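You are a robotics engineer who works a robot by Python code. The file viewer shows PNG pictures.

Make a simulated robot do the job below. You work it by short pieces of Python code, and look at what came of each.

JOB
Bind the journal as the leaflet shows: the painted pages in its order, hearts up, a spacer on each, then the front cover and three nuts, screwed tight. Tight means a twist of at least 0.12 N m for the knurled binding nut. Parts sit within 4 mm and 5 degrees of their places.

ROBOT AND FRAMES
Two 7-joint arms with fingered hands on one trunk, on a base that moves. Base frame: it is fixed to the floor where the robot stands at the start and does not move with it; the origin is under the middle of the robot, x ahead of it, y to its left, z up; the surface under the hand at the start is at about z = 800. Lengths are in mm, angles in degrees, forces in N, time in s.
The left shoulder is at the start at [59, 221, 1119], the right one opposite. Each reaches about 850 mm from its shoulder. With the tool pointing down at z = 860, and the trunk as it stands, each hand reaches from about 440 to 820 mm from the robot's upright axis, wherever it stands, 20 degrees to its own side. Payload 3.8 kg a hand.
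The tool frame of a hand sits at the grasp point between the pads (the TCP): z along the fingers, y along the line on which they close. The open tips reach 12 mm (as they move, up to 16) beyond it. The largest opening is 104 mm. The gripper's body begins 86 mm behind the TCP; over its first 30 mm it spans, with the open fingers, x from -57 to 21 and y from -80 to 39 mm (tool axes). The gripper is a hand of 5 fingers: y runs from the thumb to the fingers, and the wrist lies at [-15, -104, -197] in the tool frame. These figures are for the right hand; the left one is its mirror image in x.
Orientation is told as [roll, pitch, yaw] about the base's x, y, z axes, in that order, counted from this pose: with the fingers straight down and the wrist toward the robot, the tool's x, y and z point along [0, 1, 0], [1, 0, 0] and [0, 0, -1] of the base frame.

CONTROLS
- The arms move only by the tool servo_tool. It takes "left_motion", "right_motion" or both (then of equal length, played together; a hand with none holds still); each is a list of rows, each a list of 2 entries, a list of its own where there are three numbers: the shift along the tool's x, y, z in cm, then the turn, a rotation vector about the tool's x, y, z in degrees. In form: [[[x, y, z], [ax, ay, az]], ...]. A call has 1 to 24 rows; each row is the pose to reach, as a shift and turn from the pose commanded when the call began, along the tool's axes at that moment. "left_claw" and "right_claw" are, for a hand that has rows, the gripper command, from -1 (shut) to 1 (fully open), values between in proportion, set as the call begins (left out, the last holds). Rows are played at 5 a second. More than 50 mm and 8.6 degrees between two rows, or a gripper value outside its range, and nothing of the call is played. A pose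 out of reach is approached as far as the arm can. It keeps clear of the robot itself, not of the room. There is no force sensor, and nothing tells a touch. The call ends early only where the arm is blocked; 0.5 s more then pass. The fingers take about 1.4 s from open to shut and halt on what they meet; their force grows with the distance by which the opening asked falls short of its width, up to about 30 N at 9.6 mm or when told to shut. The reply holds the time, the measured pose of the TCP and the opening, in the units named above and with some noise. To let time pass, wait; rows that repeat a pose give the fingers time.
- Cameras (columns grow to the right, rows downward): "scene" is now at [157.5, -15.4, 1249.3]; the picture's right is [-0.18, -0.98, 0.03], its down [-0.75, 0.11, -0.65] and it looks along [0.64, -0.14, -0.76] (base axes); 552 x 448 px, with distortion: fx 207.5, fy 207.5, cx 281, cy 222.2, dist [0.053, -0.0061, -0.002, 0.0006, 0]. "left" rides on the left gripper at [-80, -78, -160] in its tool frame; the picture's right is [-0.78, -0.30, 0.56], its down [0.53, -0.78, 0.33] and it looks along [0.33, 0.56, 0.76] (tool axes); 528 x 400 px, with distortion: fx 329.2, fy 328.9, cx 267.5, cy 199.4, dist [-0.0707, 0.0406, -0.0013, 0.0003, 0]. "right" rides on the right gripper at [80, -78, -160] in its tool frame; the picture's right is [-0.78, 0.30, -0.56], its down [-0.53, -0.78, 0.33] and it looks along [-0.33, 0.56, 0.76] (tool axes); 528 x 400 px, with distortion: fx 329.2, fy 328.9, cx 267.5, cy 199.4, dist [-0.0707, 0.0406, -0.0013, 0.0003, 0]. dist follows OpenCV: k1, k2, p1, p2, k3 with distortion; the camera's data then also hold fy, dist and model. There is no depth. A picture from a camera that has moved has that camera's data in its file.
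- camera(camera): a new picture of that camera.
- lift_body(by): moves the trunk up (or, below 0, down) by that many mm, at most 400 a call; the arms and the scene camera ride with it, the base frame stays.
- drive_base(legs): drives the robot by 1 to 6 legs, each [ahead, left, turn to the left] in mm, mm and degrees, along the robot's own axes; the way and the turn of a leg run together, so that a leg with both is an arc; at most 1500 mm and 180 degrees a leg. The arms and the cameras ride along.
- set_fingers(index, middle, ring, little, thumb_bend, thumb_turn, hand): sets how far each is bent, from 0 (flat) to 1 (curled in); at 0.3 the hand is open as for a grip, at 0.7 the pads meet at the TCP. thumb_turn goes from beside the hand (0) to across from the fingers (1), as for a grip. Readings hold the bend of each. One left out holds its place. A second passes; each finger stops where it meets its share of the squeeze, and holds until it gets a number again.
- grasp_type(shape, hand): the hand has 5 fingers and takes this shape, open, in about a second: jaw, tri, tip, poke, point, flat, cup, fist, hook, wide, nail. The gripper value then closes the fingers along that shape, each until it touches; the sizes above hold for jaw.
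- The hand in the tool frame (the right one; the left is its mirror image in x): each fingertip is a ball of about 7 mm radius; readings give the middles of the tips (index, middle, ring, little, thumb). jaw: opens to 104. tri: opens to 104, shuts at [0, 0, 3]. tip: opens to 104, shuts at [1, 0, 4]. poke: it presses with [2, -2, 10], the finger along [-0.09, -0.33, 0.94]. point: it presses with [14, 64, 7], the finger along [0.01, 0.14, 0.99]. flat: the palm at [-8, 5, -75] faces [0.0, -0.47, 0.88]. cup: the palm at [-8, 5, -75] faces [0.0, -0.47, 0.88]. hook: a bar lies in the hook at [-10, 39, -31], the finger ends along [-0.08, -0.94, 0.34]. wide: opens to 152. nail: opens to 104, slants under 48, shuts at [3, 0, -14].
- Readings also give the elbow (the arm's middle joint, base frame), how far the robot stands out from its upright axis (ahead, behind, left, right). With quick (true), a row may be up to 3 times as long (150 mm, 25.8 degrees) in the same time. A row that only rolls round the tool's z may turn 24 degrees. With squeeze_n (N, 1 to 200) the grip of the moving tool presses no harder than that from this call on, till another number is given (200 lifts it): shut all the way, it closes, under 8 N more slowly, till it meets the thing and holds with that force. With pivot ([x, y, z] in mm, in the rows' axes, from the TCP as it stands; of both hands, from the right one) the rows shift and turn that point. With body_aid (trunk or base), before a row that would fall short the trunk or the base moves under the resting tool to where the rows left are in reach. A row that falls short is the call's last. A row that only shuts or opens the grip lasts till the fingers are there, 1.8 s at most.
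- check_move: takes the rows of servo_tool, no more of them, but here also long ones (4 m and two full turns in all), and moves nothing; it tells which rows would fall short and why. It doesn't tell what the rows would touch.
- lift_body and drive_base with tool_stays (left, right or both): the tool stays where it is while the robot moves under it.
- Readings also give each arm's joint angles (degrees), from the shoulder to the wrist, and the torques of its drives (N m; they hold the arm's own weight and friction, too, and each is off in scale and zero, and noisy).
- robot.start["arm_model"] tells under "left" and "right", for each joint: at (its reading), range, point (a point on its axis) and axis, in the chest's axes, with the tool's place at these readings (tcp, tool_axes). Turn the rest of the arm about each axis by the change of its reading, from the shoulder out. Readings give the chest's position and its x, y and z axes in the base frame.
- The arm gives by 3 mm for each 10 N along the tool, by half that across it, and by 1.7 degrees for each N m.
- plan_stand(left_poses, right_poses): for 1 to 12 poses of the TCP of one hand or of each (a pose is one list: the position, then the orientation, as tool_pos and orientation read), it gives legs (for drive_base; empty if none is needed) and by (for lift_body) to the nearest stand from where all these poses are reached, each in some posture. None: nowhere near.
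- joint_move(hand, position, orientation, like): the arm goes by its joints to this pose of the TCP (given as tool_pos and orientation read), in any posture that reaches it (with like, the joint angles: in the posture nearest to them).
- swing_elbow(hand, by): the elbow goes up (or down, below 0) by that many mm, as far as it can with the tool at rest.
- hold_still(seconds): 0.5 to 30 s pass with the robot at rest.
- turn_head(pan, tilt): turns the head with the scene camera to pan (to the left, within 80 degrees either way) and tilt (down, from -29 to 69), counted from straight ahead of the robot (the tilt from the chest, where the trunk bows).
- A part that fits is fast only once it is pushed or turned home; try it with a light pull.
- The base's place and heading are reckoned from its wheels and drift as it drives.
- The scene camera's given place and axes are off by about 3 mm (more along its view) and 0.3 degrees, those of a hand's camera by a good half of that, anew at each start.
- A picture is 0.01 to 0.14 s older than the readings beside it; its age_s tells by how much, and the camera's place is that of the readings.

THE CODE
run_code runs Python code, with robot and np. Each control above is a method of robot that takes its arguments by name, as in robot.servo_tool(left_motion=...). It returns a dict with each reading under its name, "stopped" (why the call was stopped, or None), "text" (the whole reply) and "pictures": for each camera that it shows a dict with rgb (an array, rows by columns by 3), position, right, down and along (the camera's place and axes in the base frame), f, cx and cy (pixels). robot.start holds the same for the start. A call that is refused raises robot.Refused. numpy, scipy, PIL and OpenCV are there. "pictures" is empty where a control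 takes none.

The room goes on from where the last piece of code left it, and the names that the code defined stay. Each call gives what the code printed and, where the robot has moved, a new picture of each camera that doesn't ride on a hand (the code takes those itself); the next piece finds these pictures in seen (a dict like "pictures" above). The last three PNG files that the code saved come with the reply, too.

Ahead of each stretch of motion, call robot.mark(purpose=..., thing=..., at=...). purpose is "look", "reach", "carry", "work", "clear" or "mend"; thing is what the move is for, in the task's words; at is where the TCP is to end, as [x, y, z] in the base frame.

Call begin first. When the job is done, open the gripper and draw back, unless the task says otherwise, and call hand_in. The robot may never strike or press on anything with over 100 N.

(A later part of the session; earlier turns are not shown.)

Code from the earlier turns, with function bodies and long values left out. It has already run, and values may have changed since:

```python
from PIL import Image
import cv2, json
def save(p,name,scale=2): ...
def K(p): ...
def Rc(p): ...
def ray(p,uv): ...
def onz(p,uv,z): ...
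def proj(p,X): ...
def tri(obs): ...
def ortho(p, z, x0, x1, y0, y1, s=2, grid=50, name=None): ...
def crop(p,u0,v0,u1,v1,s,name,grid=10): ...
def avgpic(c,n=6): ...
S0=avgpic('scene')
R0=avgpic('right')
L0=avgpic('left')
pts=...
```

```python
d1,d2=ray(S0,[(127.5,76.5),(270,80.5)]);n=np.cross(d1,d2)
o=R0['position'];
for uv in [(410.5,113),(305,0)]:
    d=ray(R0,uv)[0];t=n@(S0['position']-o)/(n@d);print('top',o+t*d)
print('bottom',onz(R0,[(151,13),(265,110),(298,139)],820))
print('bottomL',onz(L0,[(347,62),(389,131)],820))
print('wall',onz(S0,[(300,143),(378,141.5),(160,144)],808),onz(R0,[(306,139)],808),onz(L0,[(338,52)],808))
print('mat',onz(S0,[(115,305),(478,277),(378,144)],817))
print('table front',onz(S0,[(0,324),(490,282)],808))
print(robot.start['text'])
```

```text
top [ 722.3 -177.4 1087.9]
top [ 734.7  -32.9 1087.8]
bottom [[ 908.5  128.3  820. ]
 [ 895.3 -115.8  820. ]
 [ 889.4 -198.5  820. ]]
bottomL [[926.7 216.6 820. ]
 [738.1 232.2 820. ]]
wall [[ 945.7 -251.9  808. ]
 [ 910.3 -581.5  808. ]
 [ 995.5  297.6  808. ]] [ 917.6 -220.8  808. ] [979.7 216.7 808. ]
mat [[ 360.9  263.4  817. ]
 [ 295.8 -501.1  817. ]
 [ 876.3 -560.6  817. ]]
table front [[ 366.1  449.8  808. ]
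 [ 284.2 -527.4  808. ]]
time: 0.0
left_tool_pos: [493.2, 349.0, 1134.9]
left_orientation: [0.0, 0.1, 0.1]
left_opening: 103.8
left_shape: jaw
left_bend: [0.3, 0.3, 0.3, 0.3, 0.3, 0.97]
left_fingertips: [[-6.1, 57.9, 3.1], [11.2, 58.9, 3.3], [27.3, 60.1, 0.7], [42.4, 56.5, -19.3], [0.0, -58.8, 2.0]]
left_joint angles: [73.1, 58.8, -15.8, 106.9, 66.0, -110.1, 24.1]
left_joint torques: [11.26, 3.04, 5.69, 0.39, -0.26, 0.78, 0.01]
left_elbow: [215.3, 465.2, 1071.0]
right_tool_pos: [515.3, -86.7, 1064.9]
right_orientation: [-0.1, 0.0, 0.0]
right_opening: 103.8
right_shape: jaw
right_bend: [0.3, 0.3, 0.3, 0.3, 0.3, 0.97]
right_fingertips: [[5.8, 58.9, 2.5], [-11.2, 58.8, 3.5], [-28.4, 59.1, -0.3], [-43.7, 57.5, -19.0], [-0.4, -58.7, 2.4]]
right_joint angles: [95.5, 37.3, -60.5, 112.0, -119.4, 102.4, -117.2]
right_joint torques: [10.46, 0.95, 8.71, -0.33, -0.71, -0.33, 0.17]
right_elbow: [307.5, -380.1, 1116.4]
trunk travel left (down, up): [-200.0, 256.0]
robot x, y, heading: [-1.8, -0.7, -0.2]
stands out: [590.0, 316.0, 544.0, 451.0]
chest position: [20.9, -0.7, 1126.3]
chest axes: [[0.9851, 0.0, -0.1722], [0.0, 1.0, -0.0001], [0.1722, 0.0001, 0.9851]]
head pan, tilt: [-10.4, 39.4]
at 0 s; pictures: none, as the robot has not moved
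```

```python
from scipy.spatial.transform import Rotation as Rot, Slerp
from scipy.optimize import least_squares
AM=robot.start['arm_model']
B0=np.array([[0,1,0],[1,0,0],[0,0,-1.]]).T  # columns tool x,y,z
def ori2R(o): return Rot.from_euler('xyz',o,degrees=True).as_matrix()@B0
def R2ori(R): return Rot.from_matrix(R@B0.T).as_euler('xyz',degrees=True)
def rv(v): return Rot.from_rotvec(np.radians(v)).as_matrix()
def rodr(a,t):
    Kx=np.array([[0,-a[2],a[1]],[a[2],0,-a[0]],[-a[1],a[0],0]]);return np.eye(3)+np.sin(t)*Kx+(1-np.cos(t))*Kx@Kx
def fk(h,q,chest=None):
    m=AM[h];R=np.eye(3);t=np.zeros(3);pts=[];ax=[]
    for i in range(7):
        a=np.array(m['axis'][i]);a=a/np.linalg.norm(a);p=np.array(m['point'][i])
        pts.append(R@p+t);ax.append(R@a)
        Ri=rodr(a,np.radians(q[i]-m['at'][i]));t=R@(p-Ri@p)+t;R=R@Ri
    P_=R@np.array(m['tcp'])+t;Rt=R@np.array(m['tool_axes']).T
    if chest is None: chest=CH
    cp,cR=chest
    return cR@P_+cp,cR@Rt,np.array(pts)@cR.T+cp,np.array(ax)@cR.T
def chest_of(r): return np.array(r['chest position']),np.array(r['chest axes']).T
ST=robot.start;CH=chest_of(ST)
for h in ['left','right']:
    p,R,pts,ax=fk(h,ST[h+'_joint angles']);print(p,R2ori(R));print(pts);print((pts[5:]-p)@R, ax[6]@R*100)
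print('floor/wall',onz(S0,[(370,342),(398,446)],0))
for z in [200,300,400]: print(z,onz(S0,[(290,375),(340,390),(215,397),(195,422)],z))
print(robot.plan_stand(right_poses=[[850,-500,822,0,0,-30]]))
print(robot.plan_stand(right_poses=[[465,-53,880,0,0,0]]))
print(robot.plan_stand(left_poses=[[800,0,1200,0,0,-60]]))
```

```text
[ 494.   348.4 1135. ] [0.  0.1 0.1]
[[  59.9  151.3 1119.7]
 [  59.9  220.3 1119.7]
 [ 100.5  295.2 1099.2]
 [ 214.   465.9 1073.7]
 [ 283.   448.7 1156.4]
 [ 389.9  363.1 1332.5]
 [ 422.9  363.2 1288.5]]
[[  14.9 -104.5 -197.3]
 [  14.9  -71.4 -153.3]] [ -0.  -60.2 -79.9]
[ 514.6  -87.  1065.8] [0.  0.  0.1]
[[  59.9 -152.9 1119.7]
 [  59.9 -221.9 1119.7]
 [ 129.5 -274.9 1114.4]
 [ 308.3 -378.4 1115.2]
 [ 360.  -296.1 1164.7]
 [ 410.3 -102.3 1263. ]
 [ 443.4 -102.2 1219. ]]
[[ -15.  -104.4 -197.2]
 [ -15.   -71.3 -153.3]] [ 0.  60.2 79.9]
floor/wall [[ 316.2 -561.8    0. ]
 [ -39.3 -500.     0. ]]
200 [[ 236.2  -99.4  200. ]
 [ 159.1 -281.8  200. ]
 [ 223.9  192.5  200. ]
 [ 170.7  258.1  200. ]]
300 [[ 228.7  -91.4  300. ]
 [ 158.9 -256.4  300. ]
 [ 217.6  172.7  300. ]
 [ 169.4  232.1  300. ]]
400 [[ 221.2  -83.4  400. ]
 [ 158.8 -231.   400. ]
 [ 211.3  152.8  400. ]
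 [ 168.2  206.   400. ]]
{'stopped': None, 'text': 'legs: [[0.0, -150.0, 0.0], [0.0, 0.0, 30.0]]\nby: -200.0', 'legs': [[0.0, -150.0, 0.0], [0.0, 0.0, 30.0]], 'by': -200.0, 'pictures': {}}
{'stopped': None, 'text': 'legs: []\nby: 0.0', 'legs': [], 'by': 0.0, 'pictures': {}}
{'stopped': None, 'text': 'legs: [[75.0, 300.0, 0.0], [0.0, 0.0, -90.0]]\nby: 200.0', 'legs': [[75.0, 300.0, 0.0], [0.0, 0.0, -90.0]], 'by': 200.0, 'pictures': {}}
at 0 s; pictures: scene
```

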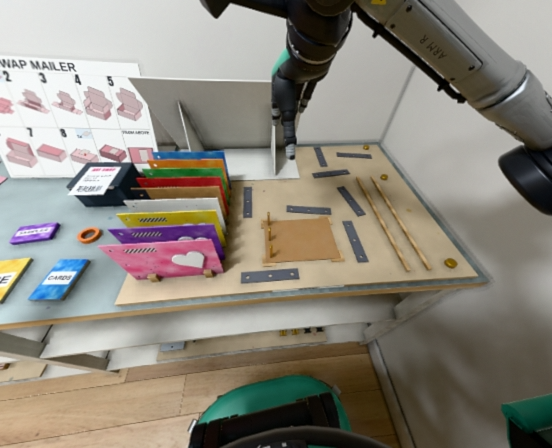

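```python
CAM={'right':(np.array([80,-78,-160.]),None),'left':(np.array([-80,-78,-160.]),None)}
for h,p in (('right',R0),('left',L0)):
    Rt=ori2R(ST[h+'_orientation']);Rcam=Rc(p)@Rt
    CAM[h]=(CAM[h][0],Rcam);print(h,np.round(Rcam*1000),(p['position']-np.array(ST[h+'_tool_pos']))@Rt)
def campose(h,p,R):
    c=dict(R0);c['position']=p+R@CAM[h][0];M=CAM[h][1]@R.T;c['right'],c['down'],c['along']=M;return c
LF=np.array([[722,-177,1088],[755,238,1088],[922,222,820],[889,-198,820.]]);lc=LF.mean(0)
ln=np.cross(LF[1]-LF[0],LF[3]-LF[0]);ln/=np.linalg.norm(ln);ln*=np.sign(ln[0]);print(ln*100)
def rng(h): return np.array(AM[h]['range'])
def look_cost(q,h,verbose=False):
    p,R,pts,ax=fk(h,q);c=campose(h,p,R)
    d=c['position']-lc;ang=np.degrees(np.arcsin(d@ln/np.linalg.norm(d)))
    cc=(LF-c['position'])@Rc(c).T
    z=np.maximum(cc[:,2],30)
    u=cc[:,0]/z*329+267;v=cc[:,1]/z*329+199
    if h=='left': u=534-u
    pen=np.r_[np.maximum(0,8-u),np.maximum(0,u-520),np.maximum(0,8-v),np.maximum(0,v-392),np.maximum(0,np.minimum(u-255,v-135))]
    hp=p+np.array([[0,60,10],[0,-60,10],[-45 if h=='right' else 45,60,0]])@R.T
    clr=np.r_[np.maximum(0,1140-hp[:,2]),np.maximum(0,hp[:,0]-880)]
    if verbose: print('ang',ang,'cam',c['position'],'tcp',p,R2ori(R),'u',u,'v',v,'elbow',pts[3])
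    return np.r_[(45-ang),pen*.1,clr*.3,(q-np.array(AM[h]['at']))*0.02]
rs=np.random.RandomState(0)
for h in ['left','right']:
    lo,hi=rng(h)[:,0]+8,rng(h)[:,1]-8;lo[3]=20
    res=[]
    for i in range(25):
        q0=np.clip(np.array(AM[h]['at'])+rs.randn(7)*(40 if i else 0),lo+1,hi-1)
        s=least_squares(look_cost,q0,bounds=(lo,hi),args=(h,),max_nfev=60);res.append((s.cost,s.x))
    res.sort(key=lambda a:a[0])
    for c,q in res[:8:2]: print(h,round(c),q);look_cost(q,h,True)
```

```text
right [[-778.  297. -554.]
 [-534. -777.  333.]
 [-332.  555.  763.]] [  79.4  -78.3 -160. ]
left [[-776. -295.  557.]
 [ 535. -775.  335.]
 [ 333.  558.  760.]] [ -80.5  -78.  -160.1]
[84.4 -6.7 53.1]
left 354 [112.5  -1.5 -32.1  20.   48.2 -77.6 100.5]
ang 18.609298960947587 cam [ 734.3  130.7 1371.8] tcp [ 768.2   36.1 1204.5] [-56.4  42.3  47.3] u [222.2 530.7 380.7 241. ] v [398.2  40.3  55.3 250.1] elbow [ 339.   197.  1207.5]
left 354 [112.   -2.2 -27.6  20.   43.8 -78.1 100. ]
ang 18.60813569364125 cam [ 734.2  130.4 1371.9] tcp [ 768.1   35.9 1204.5] [-56.4  42.2  47.3] u [222.  530.8 380.7 240.9] v [398.2  40.3  55.4 250.1] elbow [ 339.2  195.2 1206.6]
left 354 [113.1  -0.5 -37.9  20.1  54.  -76.8 101.2]
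ang 18.606444255467764 cam [ 734.5  131.6 1371.7] tcp [ 768.3   36.6 1204.6] [-56.5  42.4  47.2] u [222.5 530.8 380.9 241.4] v [398.2  40.4  55.  250. ] elbow [ 338.9  199.6 1208.8]
left 354 [113.8   0.2 -43.5  20.   59.4 -76.1 101.7]
ang 18.608021035217266 cam [ 734.1  130.  1371.9] tcp [ 768.    35.7 1204.5] [-56.3  42.2  47.4] u [221.9 530.8 380.7 240.8] v [398.3  40.2  55.5 250.2] elbow [ 338.4  200.7 1210.5]
right 294 [ 112.5    4.7  -48.3   20.  -104.1   71.6  -77.8]
ang 20.8744335654456 cam [ 745.9 -178.2 1353.3] tcp [ 775.7  -49.3 1209.7] [ 68.7  51.6 -37.9] u [527.5 219.5 258.6 420. ] v [131.4 363.9 214.5  30.5] elbow [ 341.6 -223.6 1202.6]
right 294 [ 113.     5.1  -52.1   20.  -100.4   71.   -77.7]
ang 20.874455898282317 cam [ 745.9 -177.9 1353.4] tcp [ 775.7  -49.2 1209.7] [ 68.7  51.5 -37.8] u [527.5 219.3 258.5 420.1] v [131.7 364.  214.6  30.9] elbow [ 341.2 -224.6 1203.8]
right 294 [ 110.9    3.   -36.1   20.  -116.    73.6  -78.6]
ang 20.87422863677745 cam [ 745.9 -178.1 1353.2] tcp [ 775.5  -49.2 1209.7] [ 68.7  51.6 -37.7] u [527.6 219.3 258.5 420.2] v [131.4 363.4 214.1  30.3] elbow [ 342.6 -219.8 1199.1]
right 294 [113.4   5.4 -54.8  20.  -97.7  70.6 -77.7]
ang 20.874425374359664 cam [ 745.9 -178.4 1353.3] tcp [ 775.8  -49.6 1209.7] [ 68.7  51.5 -37.8] u [527.5 219.4 258.7 420.2] v [132.2 364.  214.7  31. ] elbow [ 341.  -225.5 1204.6]
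at 0 s; pictures: none, as the robot has not moved
```

```python
def cur(h): return np.array(ST[h+'_tool_pos'],float),ori2R(ST[h+'_orientation'])
def row(p0,R0_,p,R):
    return [((R0_.T@(np.array(p)-p0))/10).tolist(),np.degrees(Rot.from_matrix(R0_.T@R).as_rotvec()).tolist()]
p0,Rr=cur('right')
for p in [(775,-49,1210),(820,-49,1190),(850,-49,1150),(880,-100,1150)]:
    r=robot.check_move(right_motion=[row(p0,Rr,p,ori2R([68.7,51.6,-37.9]))]);print(p,r['text'])
for x in [700,740,780,820,860,900]:
    r=robot.check_move(right_motion=[row(p0,Rr,(x,-221,822),ori2R([0,0,0]))]);print(x,r['text'])
print(r.keys())
```

```text
(775, -49, 1210) every row is in reach
right fingertips at the last pose, as now bent (base frame): [[808.0, -70.0, 1168.0], [795.0, -66.0, 1157.0], [780.0, -67.0, 1148.0], [761.0, -81.0, 1145.0], [746.0, -25.0, 1257.0]]
(820, -49, 1190) right hand would fall short: row 1 (row 1: the arm is stretched; short by 56.0 mm and 18.0 degrees; no clear posture reaches the last pose from here; it does with the base 100.0 mm ahead and 0.0 to the left; with body_aid the robot looks for a place from which the rows are in reach)
right fingertips at the last pose, as now bent (base frame): [[853.0, -70.0, 1148.0], [840.0, -66.0, 1137.0], [825.0, -67.0, 1128.0], [806.0, -81.0, 1125.0], [791.0, -25.0, 1237.0]]
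(850, -49, 1150) right hand would fall short: row 1 (row 1: the arm is stretched; short by 81.0 mm and 23.0 degrees; no clear posture reaches the last pose from here; it does with the base 100.0 mm ahead and 0.0 to the left; with body_aid the robot looks for a place from which the rows are in reach)
right fingertips at the last pose, as now bent (base frame): [[883.0, -69.0, 1108.0], [870.0, -66.0, 1097.0], [855.0, -67.0, 1088.0], [836.0, -81.0, 1085.0], [821.0, -25.0, 1197.0]]
(880, -100, 1150) right hand would fall short: row 1 (row 1: the arm is stretched; short by 116.0 mm and 32.0 degrees; no clear posture reaches the last pose from here; it does with the base 200.0 mm ahead and 0.0 to the left; with body_aid the robot looks for a place from which the rows are in reach)
right fingertips at the last pose, as now bent (base frame): [[913.0, -120.0, 1108.0], [900.0, -117.0, 1097.0], [885.0, -118.0, 1088.0], [866.0, -132.0, 1085.0], [851.0, -76.0, 1196.0]]
700 every row is in reach
right fingertips at the last pose, as now bent (base frame): [[757.0, -215.0, 819.0], [758.0, -232.0, 818.0], [758.0, -249.0, 822.0], [756.0, -264.0, 841.0], [640.0, -221.0, 820.0]]
740 every row is in reach
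right fingertips at the last pose, as now bent (base frame): [[797.0, -215.0, 819.0], [798.0, -232.0, 818.0], [798.0, -249.0, 822.0], [796.0, -264.0, 841.0], [680.0, -221.0, 820.0]]
780 every row is in reach
right fingertips at the last pose, as now bent (base frame): [[837.0, -215.0, 819.0], [838.0, -232.0, 818.0], [838.0, -249.0, 822.0], [836.0, -264.0, 841.0], [720.0, -221.0, 820.0]]
820 right hand would fall short: row 1 (row 1: joint 7 at its end (1 is at the shoulder); short by 49.0 mm and 0.0 degrees; the last pose is in reach with the trunk moved by -100.0 mm; with body_aid the robot looks for a place from which the rows are in reach)
right fingertips at the last pose, as now bent (base frame): [[877.0, -215.0, 819.0], [878.0, -232.0, 818.0], [878.0, -249.0, 822.0], [876.0, -264.0, 841.0], [760.0, -221.0, 820.0]]
860 right hand would fall short: row 1 (row 1: joint 7 at its end (1 is at the shoulder); short by 94.0 mm and 0.0 degrees; the last pose is in reach with the trunk moved by -200.0 mm; with body_aid the robot looks for a place from which the rows are in reach)
right fingertips at the last pose, as now bent (base frame): [[917.0, -215.0, 819.0], [918.0, -232.0, 818.0], [918.0, -249.0, 822.0], [916.0, -264.0, 841.0], [800.0, -221.0, 820.0]]
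900 right hand would fall short: row 1 (row 1: joint 7 at its end (1 is at the shoulder); short by 139.0 mm and 0.0 degrees; no clear posture reaches the last pose from here; it does with the base 100.0 mm ahead and 0.0 to the left and the trunk moved by -150.0; with body_aid the robot looks for a place from which the rows are in reach)
right fingertips at the last pose, as now bent (base frame): [[957.0, -215.0, 819.0], [958.0, -232.0, 818.0], [958.0, -249.0, 822.0], [956.0, -264.0, 841.0], [840.0, -221.0, 820.0]]
dict_keys(['stopped', 'text', 'right hand would fall short', 'right fingertips at the last pose, as now bent (base frame)', 'pictures'])
at 0 s; pictures: scene
```

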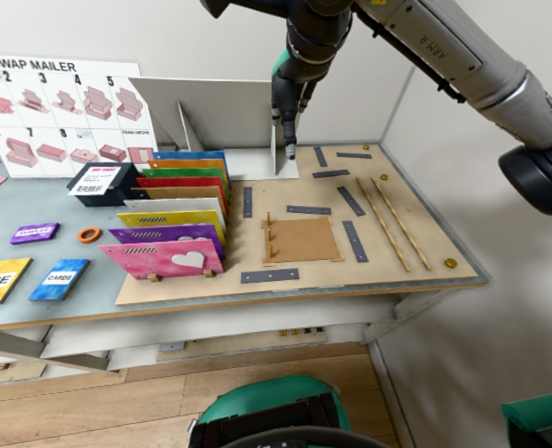

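```python
CH0=chest_of(robot.start)
def chest_at(x,y,th,ch=None):
    ch=ch or CH0
    Rz=rv([0,0,th]);return Rz@ch[0]+np.array([x,y,0]),Rz@ch[1]
def ik(h,p,R,q0,chest=None,w=0.02,mid=None):
    lo,hi=rng(h)[:,0]+2,rng(h)[:,1]-2
    m=(lo+hi)/2;hw=(hi-lo)/2
    def f(q):
        pp,RR,pts,ax=fk(h,q,chest)
        e=np.degrees(Rot.from_matrix(R.T@RR).as_rotvec())
        return np.r_[pp-p,e*3,3*((q-m)/hw)**4,(q-q0)*w*.1]
    s=least_squares(f,np.clip(q0,lo+.1,hi-.1),bounds=(lo,hi),max_nfev=60)
    pp,RR,pts,ax=fk(h,s.x,chest)
    return s.x,np.linalg.norm(s.fun[:6]),pts[3]
def Rzy(z,y):
    z=np.array(z,float);z/=np.linalg.norm(z);y=np.array(y,float);y=y-z*(y@z);y/=np.linalg.norm(y);return np.c_[np.cross(y,z),y,z]
sd=lambda a:np.sin(np.radians(a));cd=lambda a:np.cos(np.radians(a))
al=25
T5=rv([0,0,-4.5])
keys={'pink':((402,75,925),T5@Rzy([0,cd(al),-sd(al)],[1,0,0])),'blue':((668,55,925),T5@Rzy([0,cd(al),-sd(al)],[1,0,0])),
'pinkout':((400,-120,1000),T5@Rzy([0,cd(al),-sd(al)],[1,0,0])),
'place':((495,-205,860),T5@rv([-12,0,0])@Rzy([-sd(al),cd(al),0],[0,0,-1])),
'spplace':((465,-53,830),ori2R([0,0,85])),'A':((372,-42,810),ori2R([0,0,-5])),'C':((557,-180,810),ori2R([0,0,-12])),'D':((437,-270,810),ori2R([0,0,85])),'E':((580,-320,810),ori2R([0,0,98])),
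'F':((715,-305,810),ori2R([0,0,0])),'G':((830,-300,810),ori2R([0,0,87])),'H':((815,-430,810),ori2R([0,0,-13])),'n1':((335,-470,810),ori2R([0,0,-30])),'n2':((670,-480,810),ori2R([0,0,0])),'n3':((860,-500,810),ori2R([0,0,-20]))}
for st in [(0,0,0),(0,0,15),(0,0,30),(0,-60,30)]:
    CH=chest_at(*st);print('stand',st)
    h='right';lo,hi=rng(h)[:,0]+8,rng(h)[:,1]-8;lo[3]=20
    s=least_squares(look_cost,np.array([112,4,-48,22,-104,71,-77.]),bounds=(lo,hi),args=(h,),max_nfev=60);print(s.x);look_cost(s.x,h,True)
    for k,(p,R) in keys.items():
        b=min([ik('right',np.array(p),R,np.array(q0,float)) for q0 in ([70,40,-40,100,-60,80,-40],[30,30,-20,100,0,30,0],[95,37,-60,112,-119,102,-117])],key=lambda a:round(a[1]/3))
        print('  ',k,b[0].round(),round(b[1],1),b[2].round())
CH=CH0
```

```text
stand (0, 0, 0)
[ 112.3    4.5  -47.2   20.  -105.3   71.8  -77.9]
ang 20.87449725813205 cam [ 745.8 -177.9 1353.4] tcp [ 775.8  -49.3 1209.7] [ 68.6  51.5 -37.9] u [527.5 219.2 258.5 420. ] v [131.9 364.3 214.9  31.3] elbow [ 341.7 -223.2 1202.2]
   pink [   4.   13.  -31.  137. -161.   55. -114.] 0.2 [  55. -273.  831.]
   blue [  77.   30.  -77.   80. -115.   17. -100.] 0.0 [ 308. -344. 1021.]
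   pinkout [  80.   98.  -83.  142.  -77.   10. -127.] 13.2 [  53. -515. 1126.]
   place [ 87.  56. -91.  75. -52.  84. -96.] 0.0 [ 242. -449. 1078.]
   spplace [ 87.  48. -90. 105. -80.  51. 144.] 0.0 [ 273. -418. 1072.]
   A [ 109.   29. -120.  135. -138.   83.  -59.] 0.1 [ 327. -340. 1146.]
   C [  95.   51. -102.  109. -137.   67.  -96.] 0.0 [ 265. -430. 1094.]
   D [ 56.  75. -58. 104. -69.  64. 112.] 0.0 [ 142. -498. 1062.]
   E [ 89.  44. -91.  45. -53.  84.  78.] 0.0 [ 287. -402. 1074.]
   F [  93.   41. -100.   58. -103.   41. -153.] 0.1 [ 299. -390. 1088.]
   G [  85.   15.  -31.   11. -110.   61.   77.] 116.2 [ 343. -283. 1069.]
   H [  88.   23.  -96.   13.  -91.   30. -170.] 48.2 [ 334. -309. 1061.]
   n1 [  71.  119.  -93.  135. -143.   42. -104.] 0.1 [ -41. -493. 1173.]
   n2 [ 66.  49. -45.  51.  68. -53.  -9.] 0.0 [ 243. -430. 1022.]
   n3 [  85.   25.  -75.   11. -115.   24. -163.] 97.1 [ 329. -319. 1055.]
stand (0, 0, 15)
[ 115.8   19.6  -53.4   20.  -105.4   83.1  -75. ]
ang 27.504757392381684 cam [ 795.1 -156.1 1360.5] tcp [ 800.6  -38.8 1204.6] [ 53.1  54.9 -49.7] u [534.6 211.3 229.7 390.9] v [136.6 377.4 214.5  28.6] elbow [ 393.2 -202.5 1214.3]
   pink [ -11.   11.  -11.  142. -151.   49. -124.] 24.0 [  53. -266.  841.]
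   blue [  49.   46.  -43.   96. -128.   28. -100.] 0.0 [ 314. -350.  966.]
   pinkout [ 122.  129. -119.  142.  -59.   33. -154.] 37.3 [  35. -471. 1046.]
   place [ 68.  82. -74.  89. -51.  81. -96.] 0.0 [ 248. -459. 1091.]
   spplace [ 64.  71. -66. 118. -87.  53. 149.] 0.1 [ 286. -429. 1057.]
   A [ 109.   43. -124.  142. -137.   91.  -53.] 13.5 [ 385. -313. 1138.]
   C [  81.   76.  -90.  122. -142.   70.  -95.] 0.1 [ 278. -441. 1088.]
   D [ -16.  138.  -31.  114. -155.  -40. -138.] 0.1 [ 279. -370. 1293.]
   E [ -49.  139.  -11.   66. -157.  -70. -135.] 0.1 [ 361. -335. 1205.]
   F [  89.   69.  -95.   77. -111.   42. -145.] 0.0 [ 308. -419. 1093.]
   G [ 84.  34. -45.  11. -93.  68.  76.] 85.4 [ 394. -276. 1071.]
   H [ 81.  38. -34.  11.  47. -43.  -4.] 15.3 [ 385. -300. 1064.]
   n1 [  70.  142. -104.  137. -148.   30. -100.] 0.2 [ -13. -443. 1221.]
   n2 [ 26.  71. -12.  67.  74. -51.  -4.] 0.0 [ 240. -449. 1031.]
   n3 [  85.   43.  -90.   12.  -91.   28. -170.] 63.2 [ 379. -313. 1059.]
stand (0, 0, 30)
[-50.9 139.   78.3  24.1 -63.9  86.9 -75.6]
ang 32.75213895576861 cam [ 836.8 -157.1 1354.6] tcp [ 813.4  -37.7 1202. ] [ 41.9  60.7 -56. ] u [533.1 204.1 208.4 378. ] v [140.6 361.1 193.4   3.2] elbow [ 431.4 -203.3 1231.1]
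   pink [-30.  13.   8. 142.  58. -29.  37.] 55.3 [  61. -304.  883.]
   blue [  13.   53.   -3.  109. -128.   32. -103.] 0.0 [ 312. -344.  943.]
   pinkout [ -23.    5.   69.  142.  -76.   81. -150.] 45.9 [  62. -284.  872.]
   place [  50.  108.  -73.   97.  -33.   71. -111.] 0.0 [ 277. -427. 1173.]
   spplace [ -11.  138.  -20.  129. -145.  -17. -127.] 0.1 [ 352. -286. 1307.]
   A [ 112.   48. -131.  142. -127.   96.  -45.] 49.6 [ 447. -233. 1146.]
   C [  26.  107.  -46.  132. -141.   57.  -78.] 0.1 [ 308. -408. 1187.]
   D [   1.  136.  -63.  118. -150.  -44. -150.] 0.1 [ 312. -333. 1306.]
   E [ -34.  130.  -39.   75. -149.  -71. -146.] 0.0 [ 400. -297. 1229.]
   F [  -1.  106.  -24.   88. -100.   24. -136.] 0.1 [ 339. -389. 1181.]
   G [ 79.  53. -40.  11. -90.  76.  74.] 64.1 [ 436. -259. 1072.]
   H [ 57.  61. -17.  29.  53. -51.  -2.] 0.0 [ 399. -316. 1038.]
   n1 [-30.  -9.  87. 134.  46. -77.  -4.] 0.1 [  -6. -240.  892.]
   n2 [-10.  53.  51.  73.  58. -65. -15.] 0.0 [ 255. -394.  964.]
   n3 [ 69.  58. -17.  11.  43. -36.  -4.] 42.7 [ 417. -296. 1061.]
stand (0, -60, 30)
[119.5  32.4 -62.6  20.4 -98.5  90.9 -71.6]
ang 32.77038438066266 cam [ 836.2 -153.4 1355.7] tcp [ 812.2  -35.5 1202. ] [ 41.3  60.2 -56.2] u [532.9 201.8 206.7 377.5] v [139.3 361.2 193.4   4.1] elbow [ 438.7 -218.2 1220. ]
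   pink [ -22.   -3.   -7.  142. -157.   37. -131.] 41.4 [  44. -272.  856.]
   blue [  23.   41.   -9.  107. -140.   39. -101.] 0.1 [ 325. -346.  908.]
   pinkout [ 116.  145. -117.  142.  -47.   36. -170.] 68.2 [  74. -492. 1044.]
   place [  47.  105.  -67.  103.  -36.   65. -102.] 0.0 [ 290. -483. 1165.]
   spplace [-18. 128.  -3. 128. -30.  10. 121.] 0.1 [ 374. -366. 1264.]
   A [ 114.   40. -129.  142. -128.   95.  -37.] 19.5 [ 453. -250. 1159.]
   C [ -15.  109.   -4.  131. -139.   63.  -70.] 0.3 [ 358. -430. 1190.]
   D [   1.  136.  -55.  125. -149.  -34. -146.] 0.1 [ 312. -389. 1309.]
   E [ -31.  133.  -34.   84. -151.  -63. -142.] 0.1 [ 397. -345. 1247.]
   F [ -12.  101.   -6.   93. -114.   34. -124.] 0.1 [ 347. -447. 1158.]
   G [ 81.  48. -45.  11. -86.  75.  78.] 53.2 [ 443. -297. 1071.]
   H [  81.   74.  -86.   47.  -98.   41. -157.] 0.1 [ 390. -405. 1085.]
   n1 [  45.  145. -103.  142. -162.   31.  -65.] 35.8 [ 143. -454. 1298.]
   n2 [  71.  106.  -90.   85.  -86.   27. -169.] 0.2 [ 267. -496. 1145.]
   n3 [  80.   59.  -83.   15.  -90.   36. -170.] 24.4 [ 424. -345. 1065.]
at 0 s; pictures: none, as the robot has not moved
```

```python
for st in [(30,120,-28),(20,100,-20)]:
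    CH=chest_at(*st);print('stand',st)
    h='left';lo,hi=rng(h)[:,0]+8,rng(h)[:,1]-8;lo[3]=25
    s=least_squares(look_cost,np.array([112,20,-40,27,50,-85,90.]),bounds=(lo,hi),args=(h,),max_nfev=100);print(s.x);look_cost(s.x,h,True)
    print('body frame',fk(h,s.x,CH0)[0],R2ori(fk(h,s.x,CH0)[1]))
for st in [(-100,60,0),(-100,120,-10),(-60,120,-10),(-140,60,0)]:
    CH=chest_at(*st);print('stand',st)
    for k,(p,R) in keys.items():
        if k in('G','H','n3'):continue
        b=min([ik('right',np.array(p),R,np.array(q0,float)) for q0 in ([70,40,-40,100,-60,80,-40],[95,37,-60,112,-119,102,-117])],key=lambda a:round(a[1]/3))
        print('  ',k,b[0].round(),round(b[1],1),b[2].round())
CH=CH0
```

```text
stand (30, 120, -28)
[113.7  24.  -35.5  25.   52.2 -97.3 104.2]
ang 31.703740422408785 cam [ 843.3  155.3 1367.9] tcp [ 816.9   61.7 1198.7] [-38.1  52.1  52.7] u [199.5 533.7 358.2 197. ] v [395.3 121.2  40.  225. ] elbow [ 464.4  255.2 1208.5]
body frame [ 722.1  317.9 1198.7] [-38.1  52.1  80.7]
stand (20, 100, -20)
[112.4  17.  -34.9  25.   52.8 -90.8 103.7]
ang 27.73104644189039 cam [ 813.8  163.2 1369.1] tcp [ 805.4   64.1 1201.2] [-46.   50.2  48.5] u [205.8 535.2 368.7 213.4] v [396.9 110.5  46.4 232. ] elbow [ 431.2  258.4 1204.8]
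body frame [ 750.3  234.9 1201.2] [-46.   50.2  68.5]
stand (-100, 60, 0)
   pink [  26.   33.  -30.  122. -139.   44. -106.] 0.1 [  53. -308.  882.]
   blue [  73.   11.  -44.   40.  -86.   36. -162.] 0.2 [ 229. -197. 1007.]
   pinkout [  10.   60.    4.  122.  -88.   42. -132.] 0.0 [ -11. -417.  977.]
   place [  88.   25.  -86.   12.  -59.  104. -120.] 9.9 [ 231. -260. 1066.]
   spplace [ 128.   35. -145.  106. -109.    7. -170.] 77.0 [ 191. -318. 1213.]
   A [  97.   46. -108.  124. -141.   75.  -85.] 0.1 [ 183. -352. 1101.]
   C [  94.   45. -101.   83. -127.   55. -114.] 0.0 [ 186. -347. 1093.]
   D [  85.   28. -145.    4. -162. -102. -114.] 62.8 [ 210. -283. 1026.]
   E [ 87.  27. -61.  11. -82.  86.  63.] 52.1 [ 229. -270. 1073.]
   F [  90.   23. -101.   23.  -90.   31. -170.] 44.2 [ 235. -251. 1068.]
   n1 [  32.  106.  -52.  111. -127.   36. -111.] 0.0 [ -44. -450. 1178.]
   n2 [  92.   41. -108.   32.  -90.   25. -170.] 67.9 [ 196. -330. 1076.]
stand (-100, 120, -10)
   pink [  48.   44.  -54.  115. -124.   30. -105.] 0.0 [  40. -320.  954.]
   blue [  78.   -2.  -37.   25.  -90.   39. -170.] 17.1 [ 200. -131. 1033.]
   pinkout [  31.   47.   -9.  109.  -86.   56. -143.] 0.0 [ -20. -334.  941.]
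   place [  88.   18.  -64.   11.  -83.  101. -120.] 44.4 [ 187. -224. 1074.]
   spplace [ 88.  28. -85.  63. -65.  68. 111.] 0.0 [ 162. -267. 1065.]
   A [  95.   44. -105.  119. -140.   68.  -96.] 0.1 [ 115. -327. 1094.]
   C [  95.   33. -102.   68. -118.   48. -127.] 0.0 [ 154. -285. 1091.]
   D [ 88.  40. -88.  44. -55.  82.  83.] 0.0 [ 126. -313. 1070.]
   E [ 88.  19. -62.  11. -85.  79.  60.] 86.7 [ 185. -229. 1076.]
   F [  90.   14. -105.   19.  -90.   23. -170.] 81.3 [ 193. -201. 1061.]
   n1 [  73.   85.  -79.   94. -120.   44. -136.] 0.0 [ -78. -402. 1099.]
   n2 [  91.   28. -111.   23.  -90.   17. -170.] 106.6 [ 162. -266. 1066.]
stand (-60, 120, -10)
   pink [  35.   43.  -42.  124. -128.   36. -107.] 0.1 [  41. -312.  924.]
   blue [  72.    7.  -44.   41.  -84.   40. -166.] 0.2 [ 223. -168. 1003.]
   pinkout [  20.   48.    1.  117.  -86.   57. -141.] 0.0 [ -16. -335.  933.]
   place [  88.   20.  -77.   11.  -70.  105. -123.] 21.8 [ 224. -228. 1069.]
   spplace [ 87.  37. -85.  78. -67.  65. 117.] 0.0 [ 176. -300. 1064.]
   A [  94.   48. -106.  127. -143.   71.  -92.] 0.1 [ 139. -340. 1091.]
   C [  95.   40. -101.   82. -124.   51. -121.] 0.0 [ 167. -315. 1093.]
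   D [ 86.  51. -86.  62. -57.  78.  88.] 0.0 [ 121. -350. 1071.]
   E [ 88.  21. -67.  11. -80.  84.  59.] 64.7 [ 222. -235. 1075.]
   F [  91.   18. -105.   24.  -90.   28. -170.] 55.7 [ 228. -219. 1068.]
   n1 [  -0.  100.  -16.  102. -117.   34. -127.] 0.1 [ -55. -400. 1157.]
   n2 [  92.   33. -112.   29.  -90.   21. -170.] 85.8 [ 191. -285. 1074.]
stand (-140, 60, 0)
   pink [  37.   36.  -38.  114. -135.   38. -104.] 0.1 [  51. -319.  909.]
   blue [  80.    2.  -35.   21.  -90.   35. -170.] 16.7 [ 203. -154. 1042.]
   pinkout [  24.   59.   -8.  114.  -87.   43. -134.] 0.0 [ -14. -410.  978.]
   place [  87.   24.  -66.   11.  -77.  100. -117.] 33.2 [ 194. -255. 1071.]
   spplace [ 125.   32. -145.   99. -108.    3. -170.] 85.5 [ 162. -303. 1208.]
   A [  97.   43. -107.  116. -139.   71.  -89.] 0.0 [ 151. -342. 1101.]
   C [  95.   38. -101.   69. -121.   51. -121.] 0.0 [ 168. -317. 1091.]
   D [  86.   27. -145.    4. -162.  -97. -114.] 48.2 [ 175. -278. 1031.]
   E [ 86.  25. -48.  11. -95.  80.  63.] 74.7 [ 191. -264. 1074.]
   F [  89.   20. -102.   17.  -90.   25. -170.] 70.8 [ 199. -233. 1061.]
   n1 [  12.  100.  -29.  104. -124.   39. -115.] 0.0 [ -56. -452. 1156.]
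   n2 [  90.   35. -107.   24.  -90.   21. -170.] 88.4 [ 169. -308. 1067.]
at 0 s; pictures: none, as the robot has not moved
```

```python
CMD={}
def sync(h=None):
    for hh in ([h] if h else ['left','right']): CMD[hh]=cur(hh)
def upd(r):
    global ST,CH
    if 'left_tool_pos' in r:
        ST=r;CH=chest_of(r)
    if r.get('stopped'): print('STOPPED:',r['stopped'])
    return r
def show(h):
    print(h,'t',ST['time'],'pos',ST[h+'_tool_pos'],'ori',ST[h+'_orientation'],'open',ST[h+'_opening'],'q',ST[h+'_joint angles'],'elbow',ST[h+'_elbow'])
def angle(Ra,Rb): return np.degrees(Rot.from_matrix(Ra.T@Rb).magnitude())
def path(start,wps,step=40,astep=8,blend=0.0,n=None):
    """poses along waypoints; blend rounds the corners (fraction of the shorter side)"""
    W=[start]+[(np.array(p,float),R) for p,R in wps]
    L=[max(np.linalg.norm(W[i+1][0]-W[i][0])/step,angle(W[i][1],W[i+1][1])/astep,1e-6) for i in range(len(W)-1)]
    T=np.r_[0,np.cumsum(L)];sl=Slerp(T,Rot.from_matrix([w[1] for w in W]));Ps=np.array([w[0] for w in W])
    n=n or max(1,int(np.ceil(T[-1]-1e-6)))
    out=[]
    for t in np.linspace(0,T[-1],n+1)[1:]:
        w=min(blend,t,T[-1]-t);ts=np.clip(t+np.linspace(-w,w,9),0,T[-1])
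        p=np.array([np.interp(ts,T,Ps[:,k]).mean() for k in range(3)])
        out.append((p,sl(ts).mean().as_matrix()))
    return out
def rows_of(h,poses): return [row(*CMD[h],p,R) for p,R in poses]
def check(h,poses):
    k=max(1,int(np.ceil(len(poses)/24)));ps=poses[::-1][::k][::-1]
    r=robot.check_move(**{h+'_motion':rows_of(h,ps)});t=r['text'].split('\n')[0];return t
def play(h,poses,claw=None,**kw):
    r=None
    nc=int(np.ceil(len(poses)/24));sz=int(np.ceil(len(poses)/nc))
    for i in range(0,len(poses),sz):
        ps=poses[i:i+sz];a={h+'_motion':rows_of(h,ps)};a.update(kw)
        if claw is not None and i==0: a[h+'_claw']=claw
        r=upd(robot.servo_tool(**a));CMD[h]=ps[-1]
        e=np.linalg.norm(np.array(r[h+'_tool_pos'])-ps[-1][0]);ea=angle(ori2R(r[h+'_orientation']),ps[-1][1])
        if r.get('stopped') or e>8 or ea>3:
            print('OFF',round(e,1),round(ea,1),r['text']);sync(h);return False
    return True
def go(h,wps,claw=None,step=40,astep=8,blend=0.0,n=None,chk=True,**kw):
    ps=path(CMD[h],wps,step,astep,blend,n)
    if chk:
        t=check(h,ps)
        if 'every row is in reach' not in t: print('NOT PLAYED',t);return False
    ok=play(h,ps,claw,**kw);show(h);return ok
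robot.mark(purpose='look',thing='the leaflet, which faces the wall',at=[817,62,1199])
r=upd(robot.drive_base(legs=[[30,120,-28]]));print(r['text']);sync()
lp=(np.array([817,62,1199.]),ori2R([-38.1,52.1,52.7]))
ps=path(CMD['left'],[((690,150,1190),Slerp([0,1],Rot.from_matrix([CMD['left'][1],lp[1]]))(.35).as_matrix()),lp],blend=1.5)
print(len(ps),check('left',ps))
```

```text
time: 2.2
left_tool_pos: [655.3, 194.4, 1134.5]
left_orientation: [0.0, 0.0, -27.2]
left_opening: 103.8
left_shape: jaw
left_bend: [0.3, 0.3, 0.3, 0.3, 0.3, 0.97]
left_fingertips: [[-6.1, 57.9, 3.1], [11.2, 58.9, 3.3], [27.3, 60.1, 0.7], [42.4, 56.5, -19.3], [0.0, -58.8, 2.0]]
left_joint angles: [73.1, 58.8, -15.8, 106.9, 66.0, -110.1, 24.1]
left_joint torques: [11.07, 3.8, 5.38, 0.78, -0.17, 0.74, -0.06]
left_elbow: [457.6, 429.0, 1075.1]
right_tool_pos: [474.4, -202.3, 1066.1]
right_orientation: [0.0, 0.1, -27.3]
right_opening: 103.8
right_shape: jaw
right_bend: [0.3, 0.3, 0.3, 0.3, 0.3, 0.97]
right_fingertips: [[5.8, 58.9, 2.5], [-11.2, 58.8, 3.5], [-28.4, 59.1, -0.3], [-43.7, 57.5, -19.0], [-0.4, -58.7, 2.4]]
right_joint angles: [95.5, 37.4, -60.5, 112.0, -119.4, 102.4, -117.2]
right_joint torques: [10.76, 0.5, 8.84, -0.22, -0.71, -0.27, 0.16]
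right_elbow: [158.7, -368.8, 1115.9]
trunk travel left (down, up): [-200.0, 256.0]
robot x, y, heading: [57.7, 109.7, -27.1]
stands out: [591.0, 369.0, 544.0, 450.0]
chest position: [74.5, 100.6, 1126.6]
chest axes: [[0.8762, -0.4501, -0.1725], [0.4568, 0.8896, -0.0004], [0.1536, -0.0784, 0.985]]
head pan, tilt: [-10.4, 39.4]
15 every row is in reach
at 2 s; pictures: scene
```

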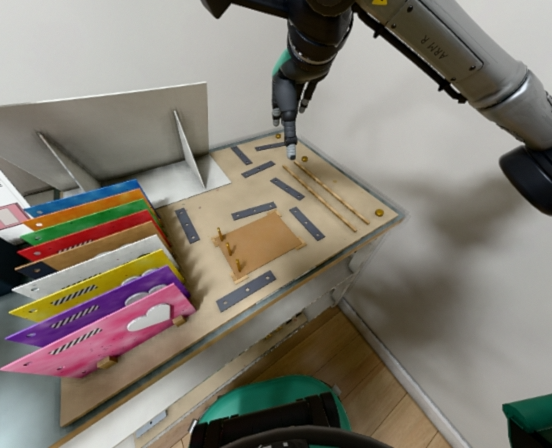

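```python
S1=avgpic('scene');R1=avgpic('right')
lp=(np.array([830,55,1200.]),ori2R([-38.1,52.1,52.7]))
go('left',[((700,150,1190),Slerp([0,1],Rot.from_matrix([CMD['left'][1],lp[1]]))(.35).as_matrix()),lp],blend=1.5)
L1=avgpic('left',10);save(L1,'left.png',3);save(R1,'right.png',2)
```

```text
left t 5.6 pos [831.3, 55.0, 1201.9] ori [-38.0, 52.2, 52.9] open 103.8 q [112.4, 27.3, -42.4, 33.1, 60.8, -98.6, 108.9] elbow [495.5, 265.2, 1195.7]
at 6 s; pictures: scene, left.png, right.png
```

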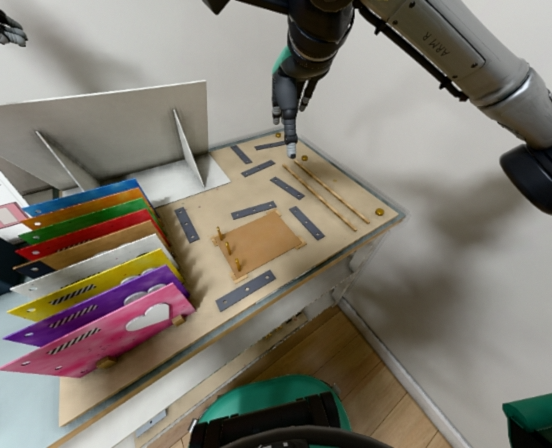

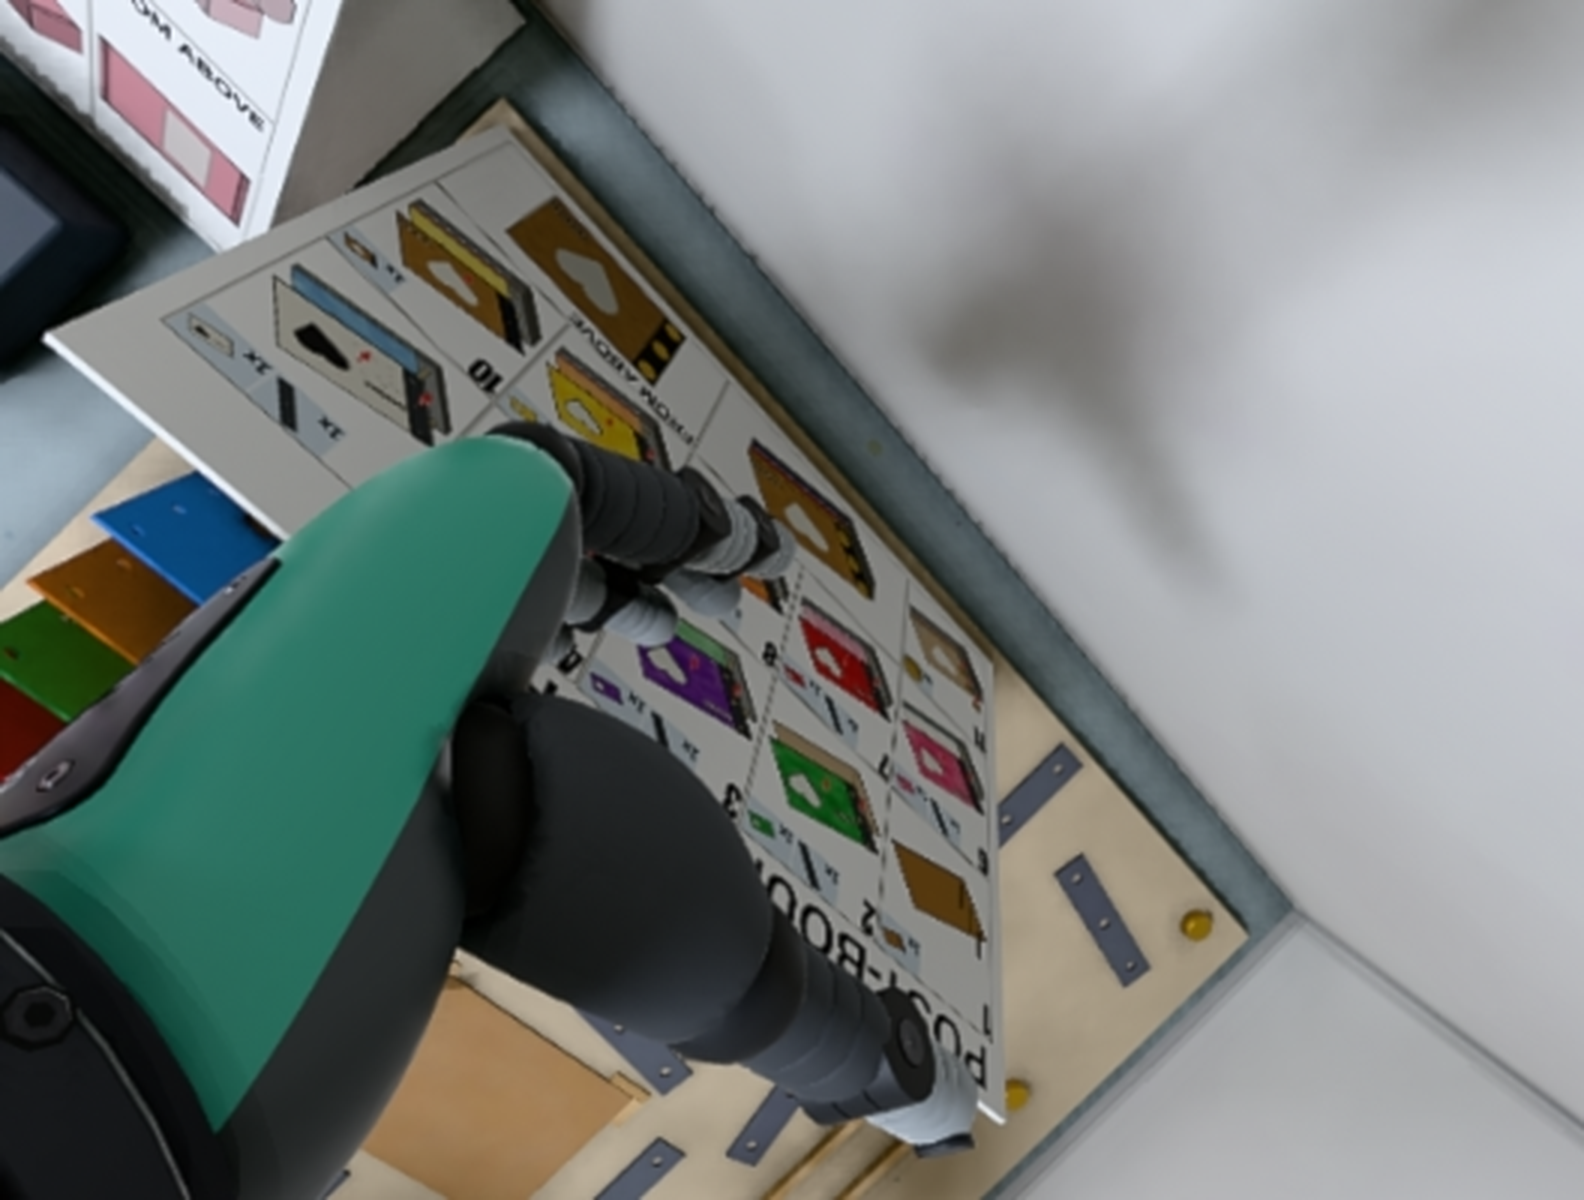

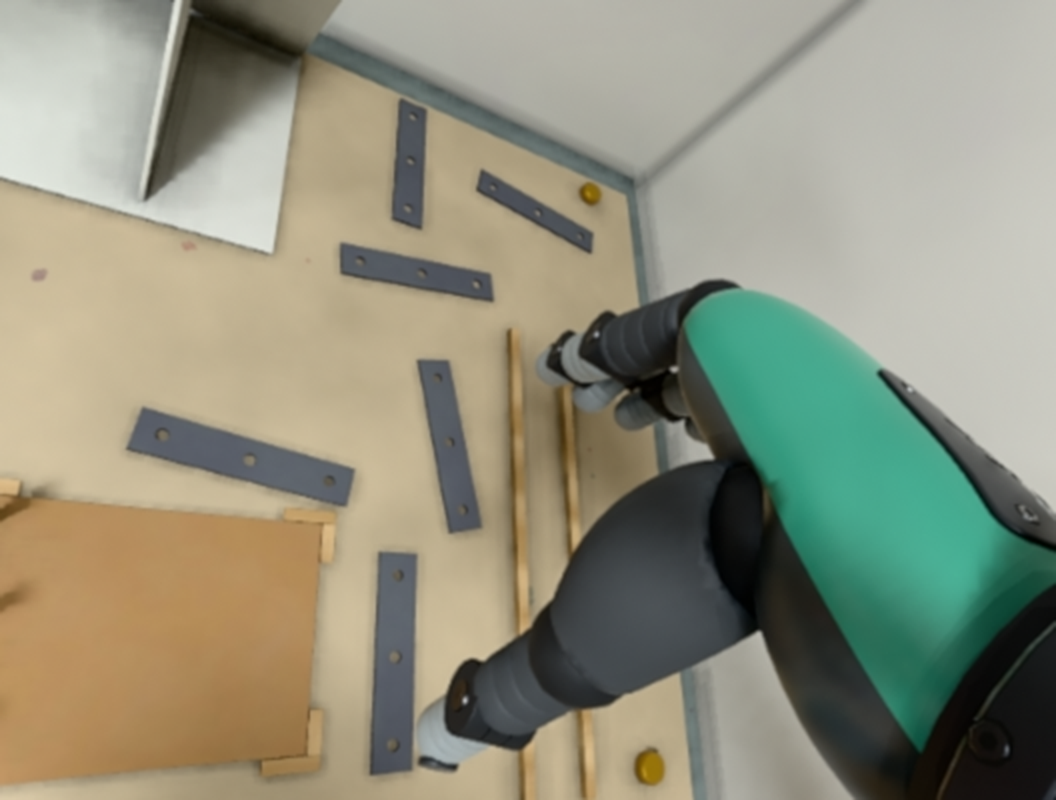

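```python
def rectleaf(p,s=3.5,name='leaf.png'):
    # leaflet seen from its front: left = -y side
    a=np.linspace(-.03,1.03,int(430*s));b=np.linspace(-.03,1.03,int(330*s))
    A,Bv=np.meshgrid(a,b)
    X=(LFc[0]*((1-A)*(1-Bv))[...,None]+LFc[1]*(A*(1-Bv))[...,None]+LFc[2]*(A*Bv)[...,None]+LFc[3]*((1-A)*Bv)[...,None])
    u=proj(p,X.reshape(-1,3)).reshape(*A.shape,2).astype(np.float32)
    im=cv2.remap(p['rgb'],u[...,0],u[...,1],cv2.INTER_LANCZOS4)
    im=np.clip(im.astype(float)*1.7,0,255).astype(np.uint8)
    Image.fromarray(im).save(name)
cuv=[(1004/3,1118/3),(48/3,335/3),(505/3,124/3),(992/3,655/3)]
d=ray(L1,cuv);o=L1['position'];LFc=o+d*(((lc-o)@ln)/(d@ln))[:,None];print(LFc)
rectleaf(L1)
```

```text
[[ 740.7 -206.5 1054.4]
 [ 771.8  240.  1061.4]
 [ 929.   225.5  809.9]
 [ 904.6 -202.7  794.4]]
at 6 s; pictures: leaf.png
```

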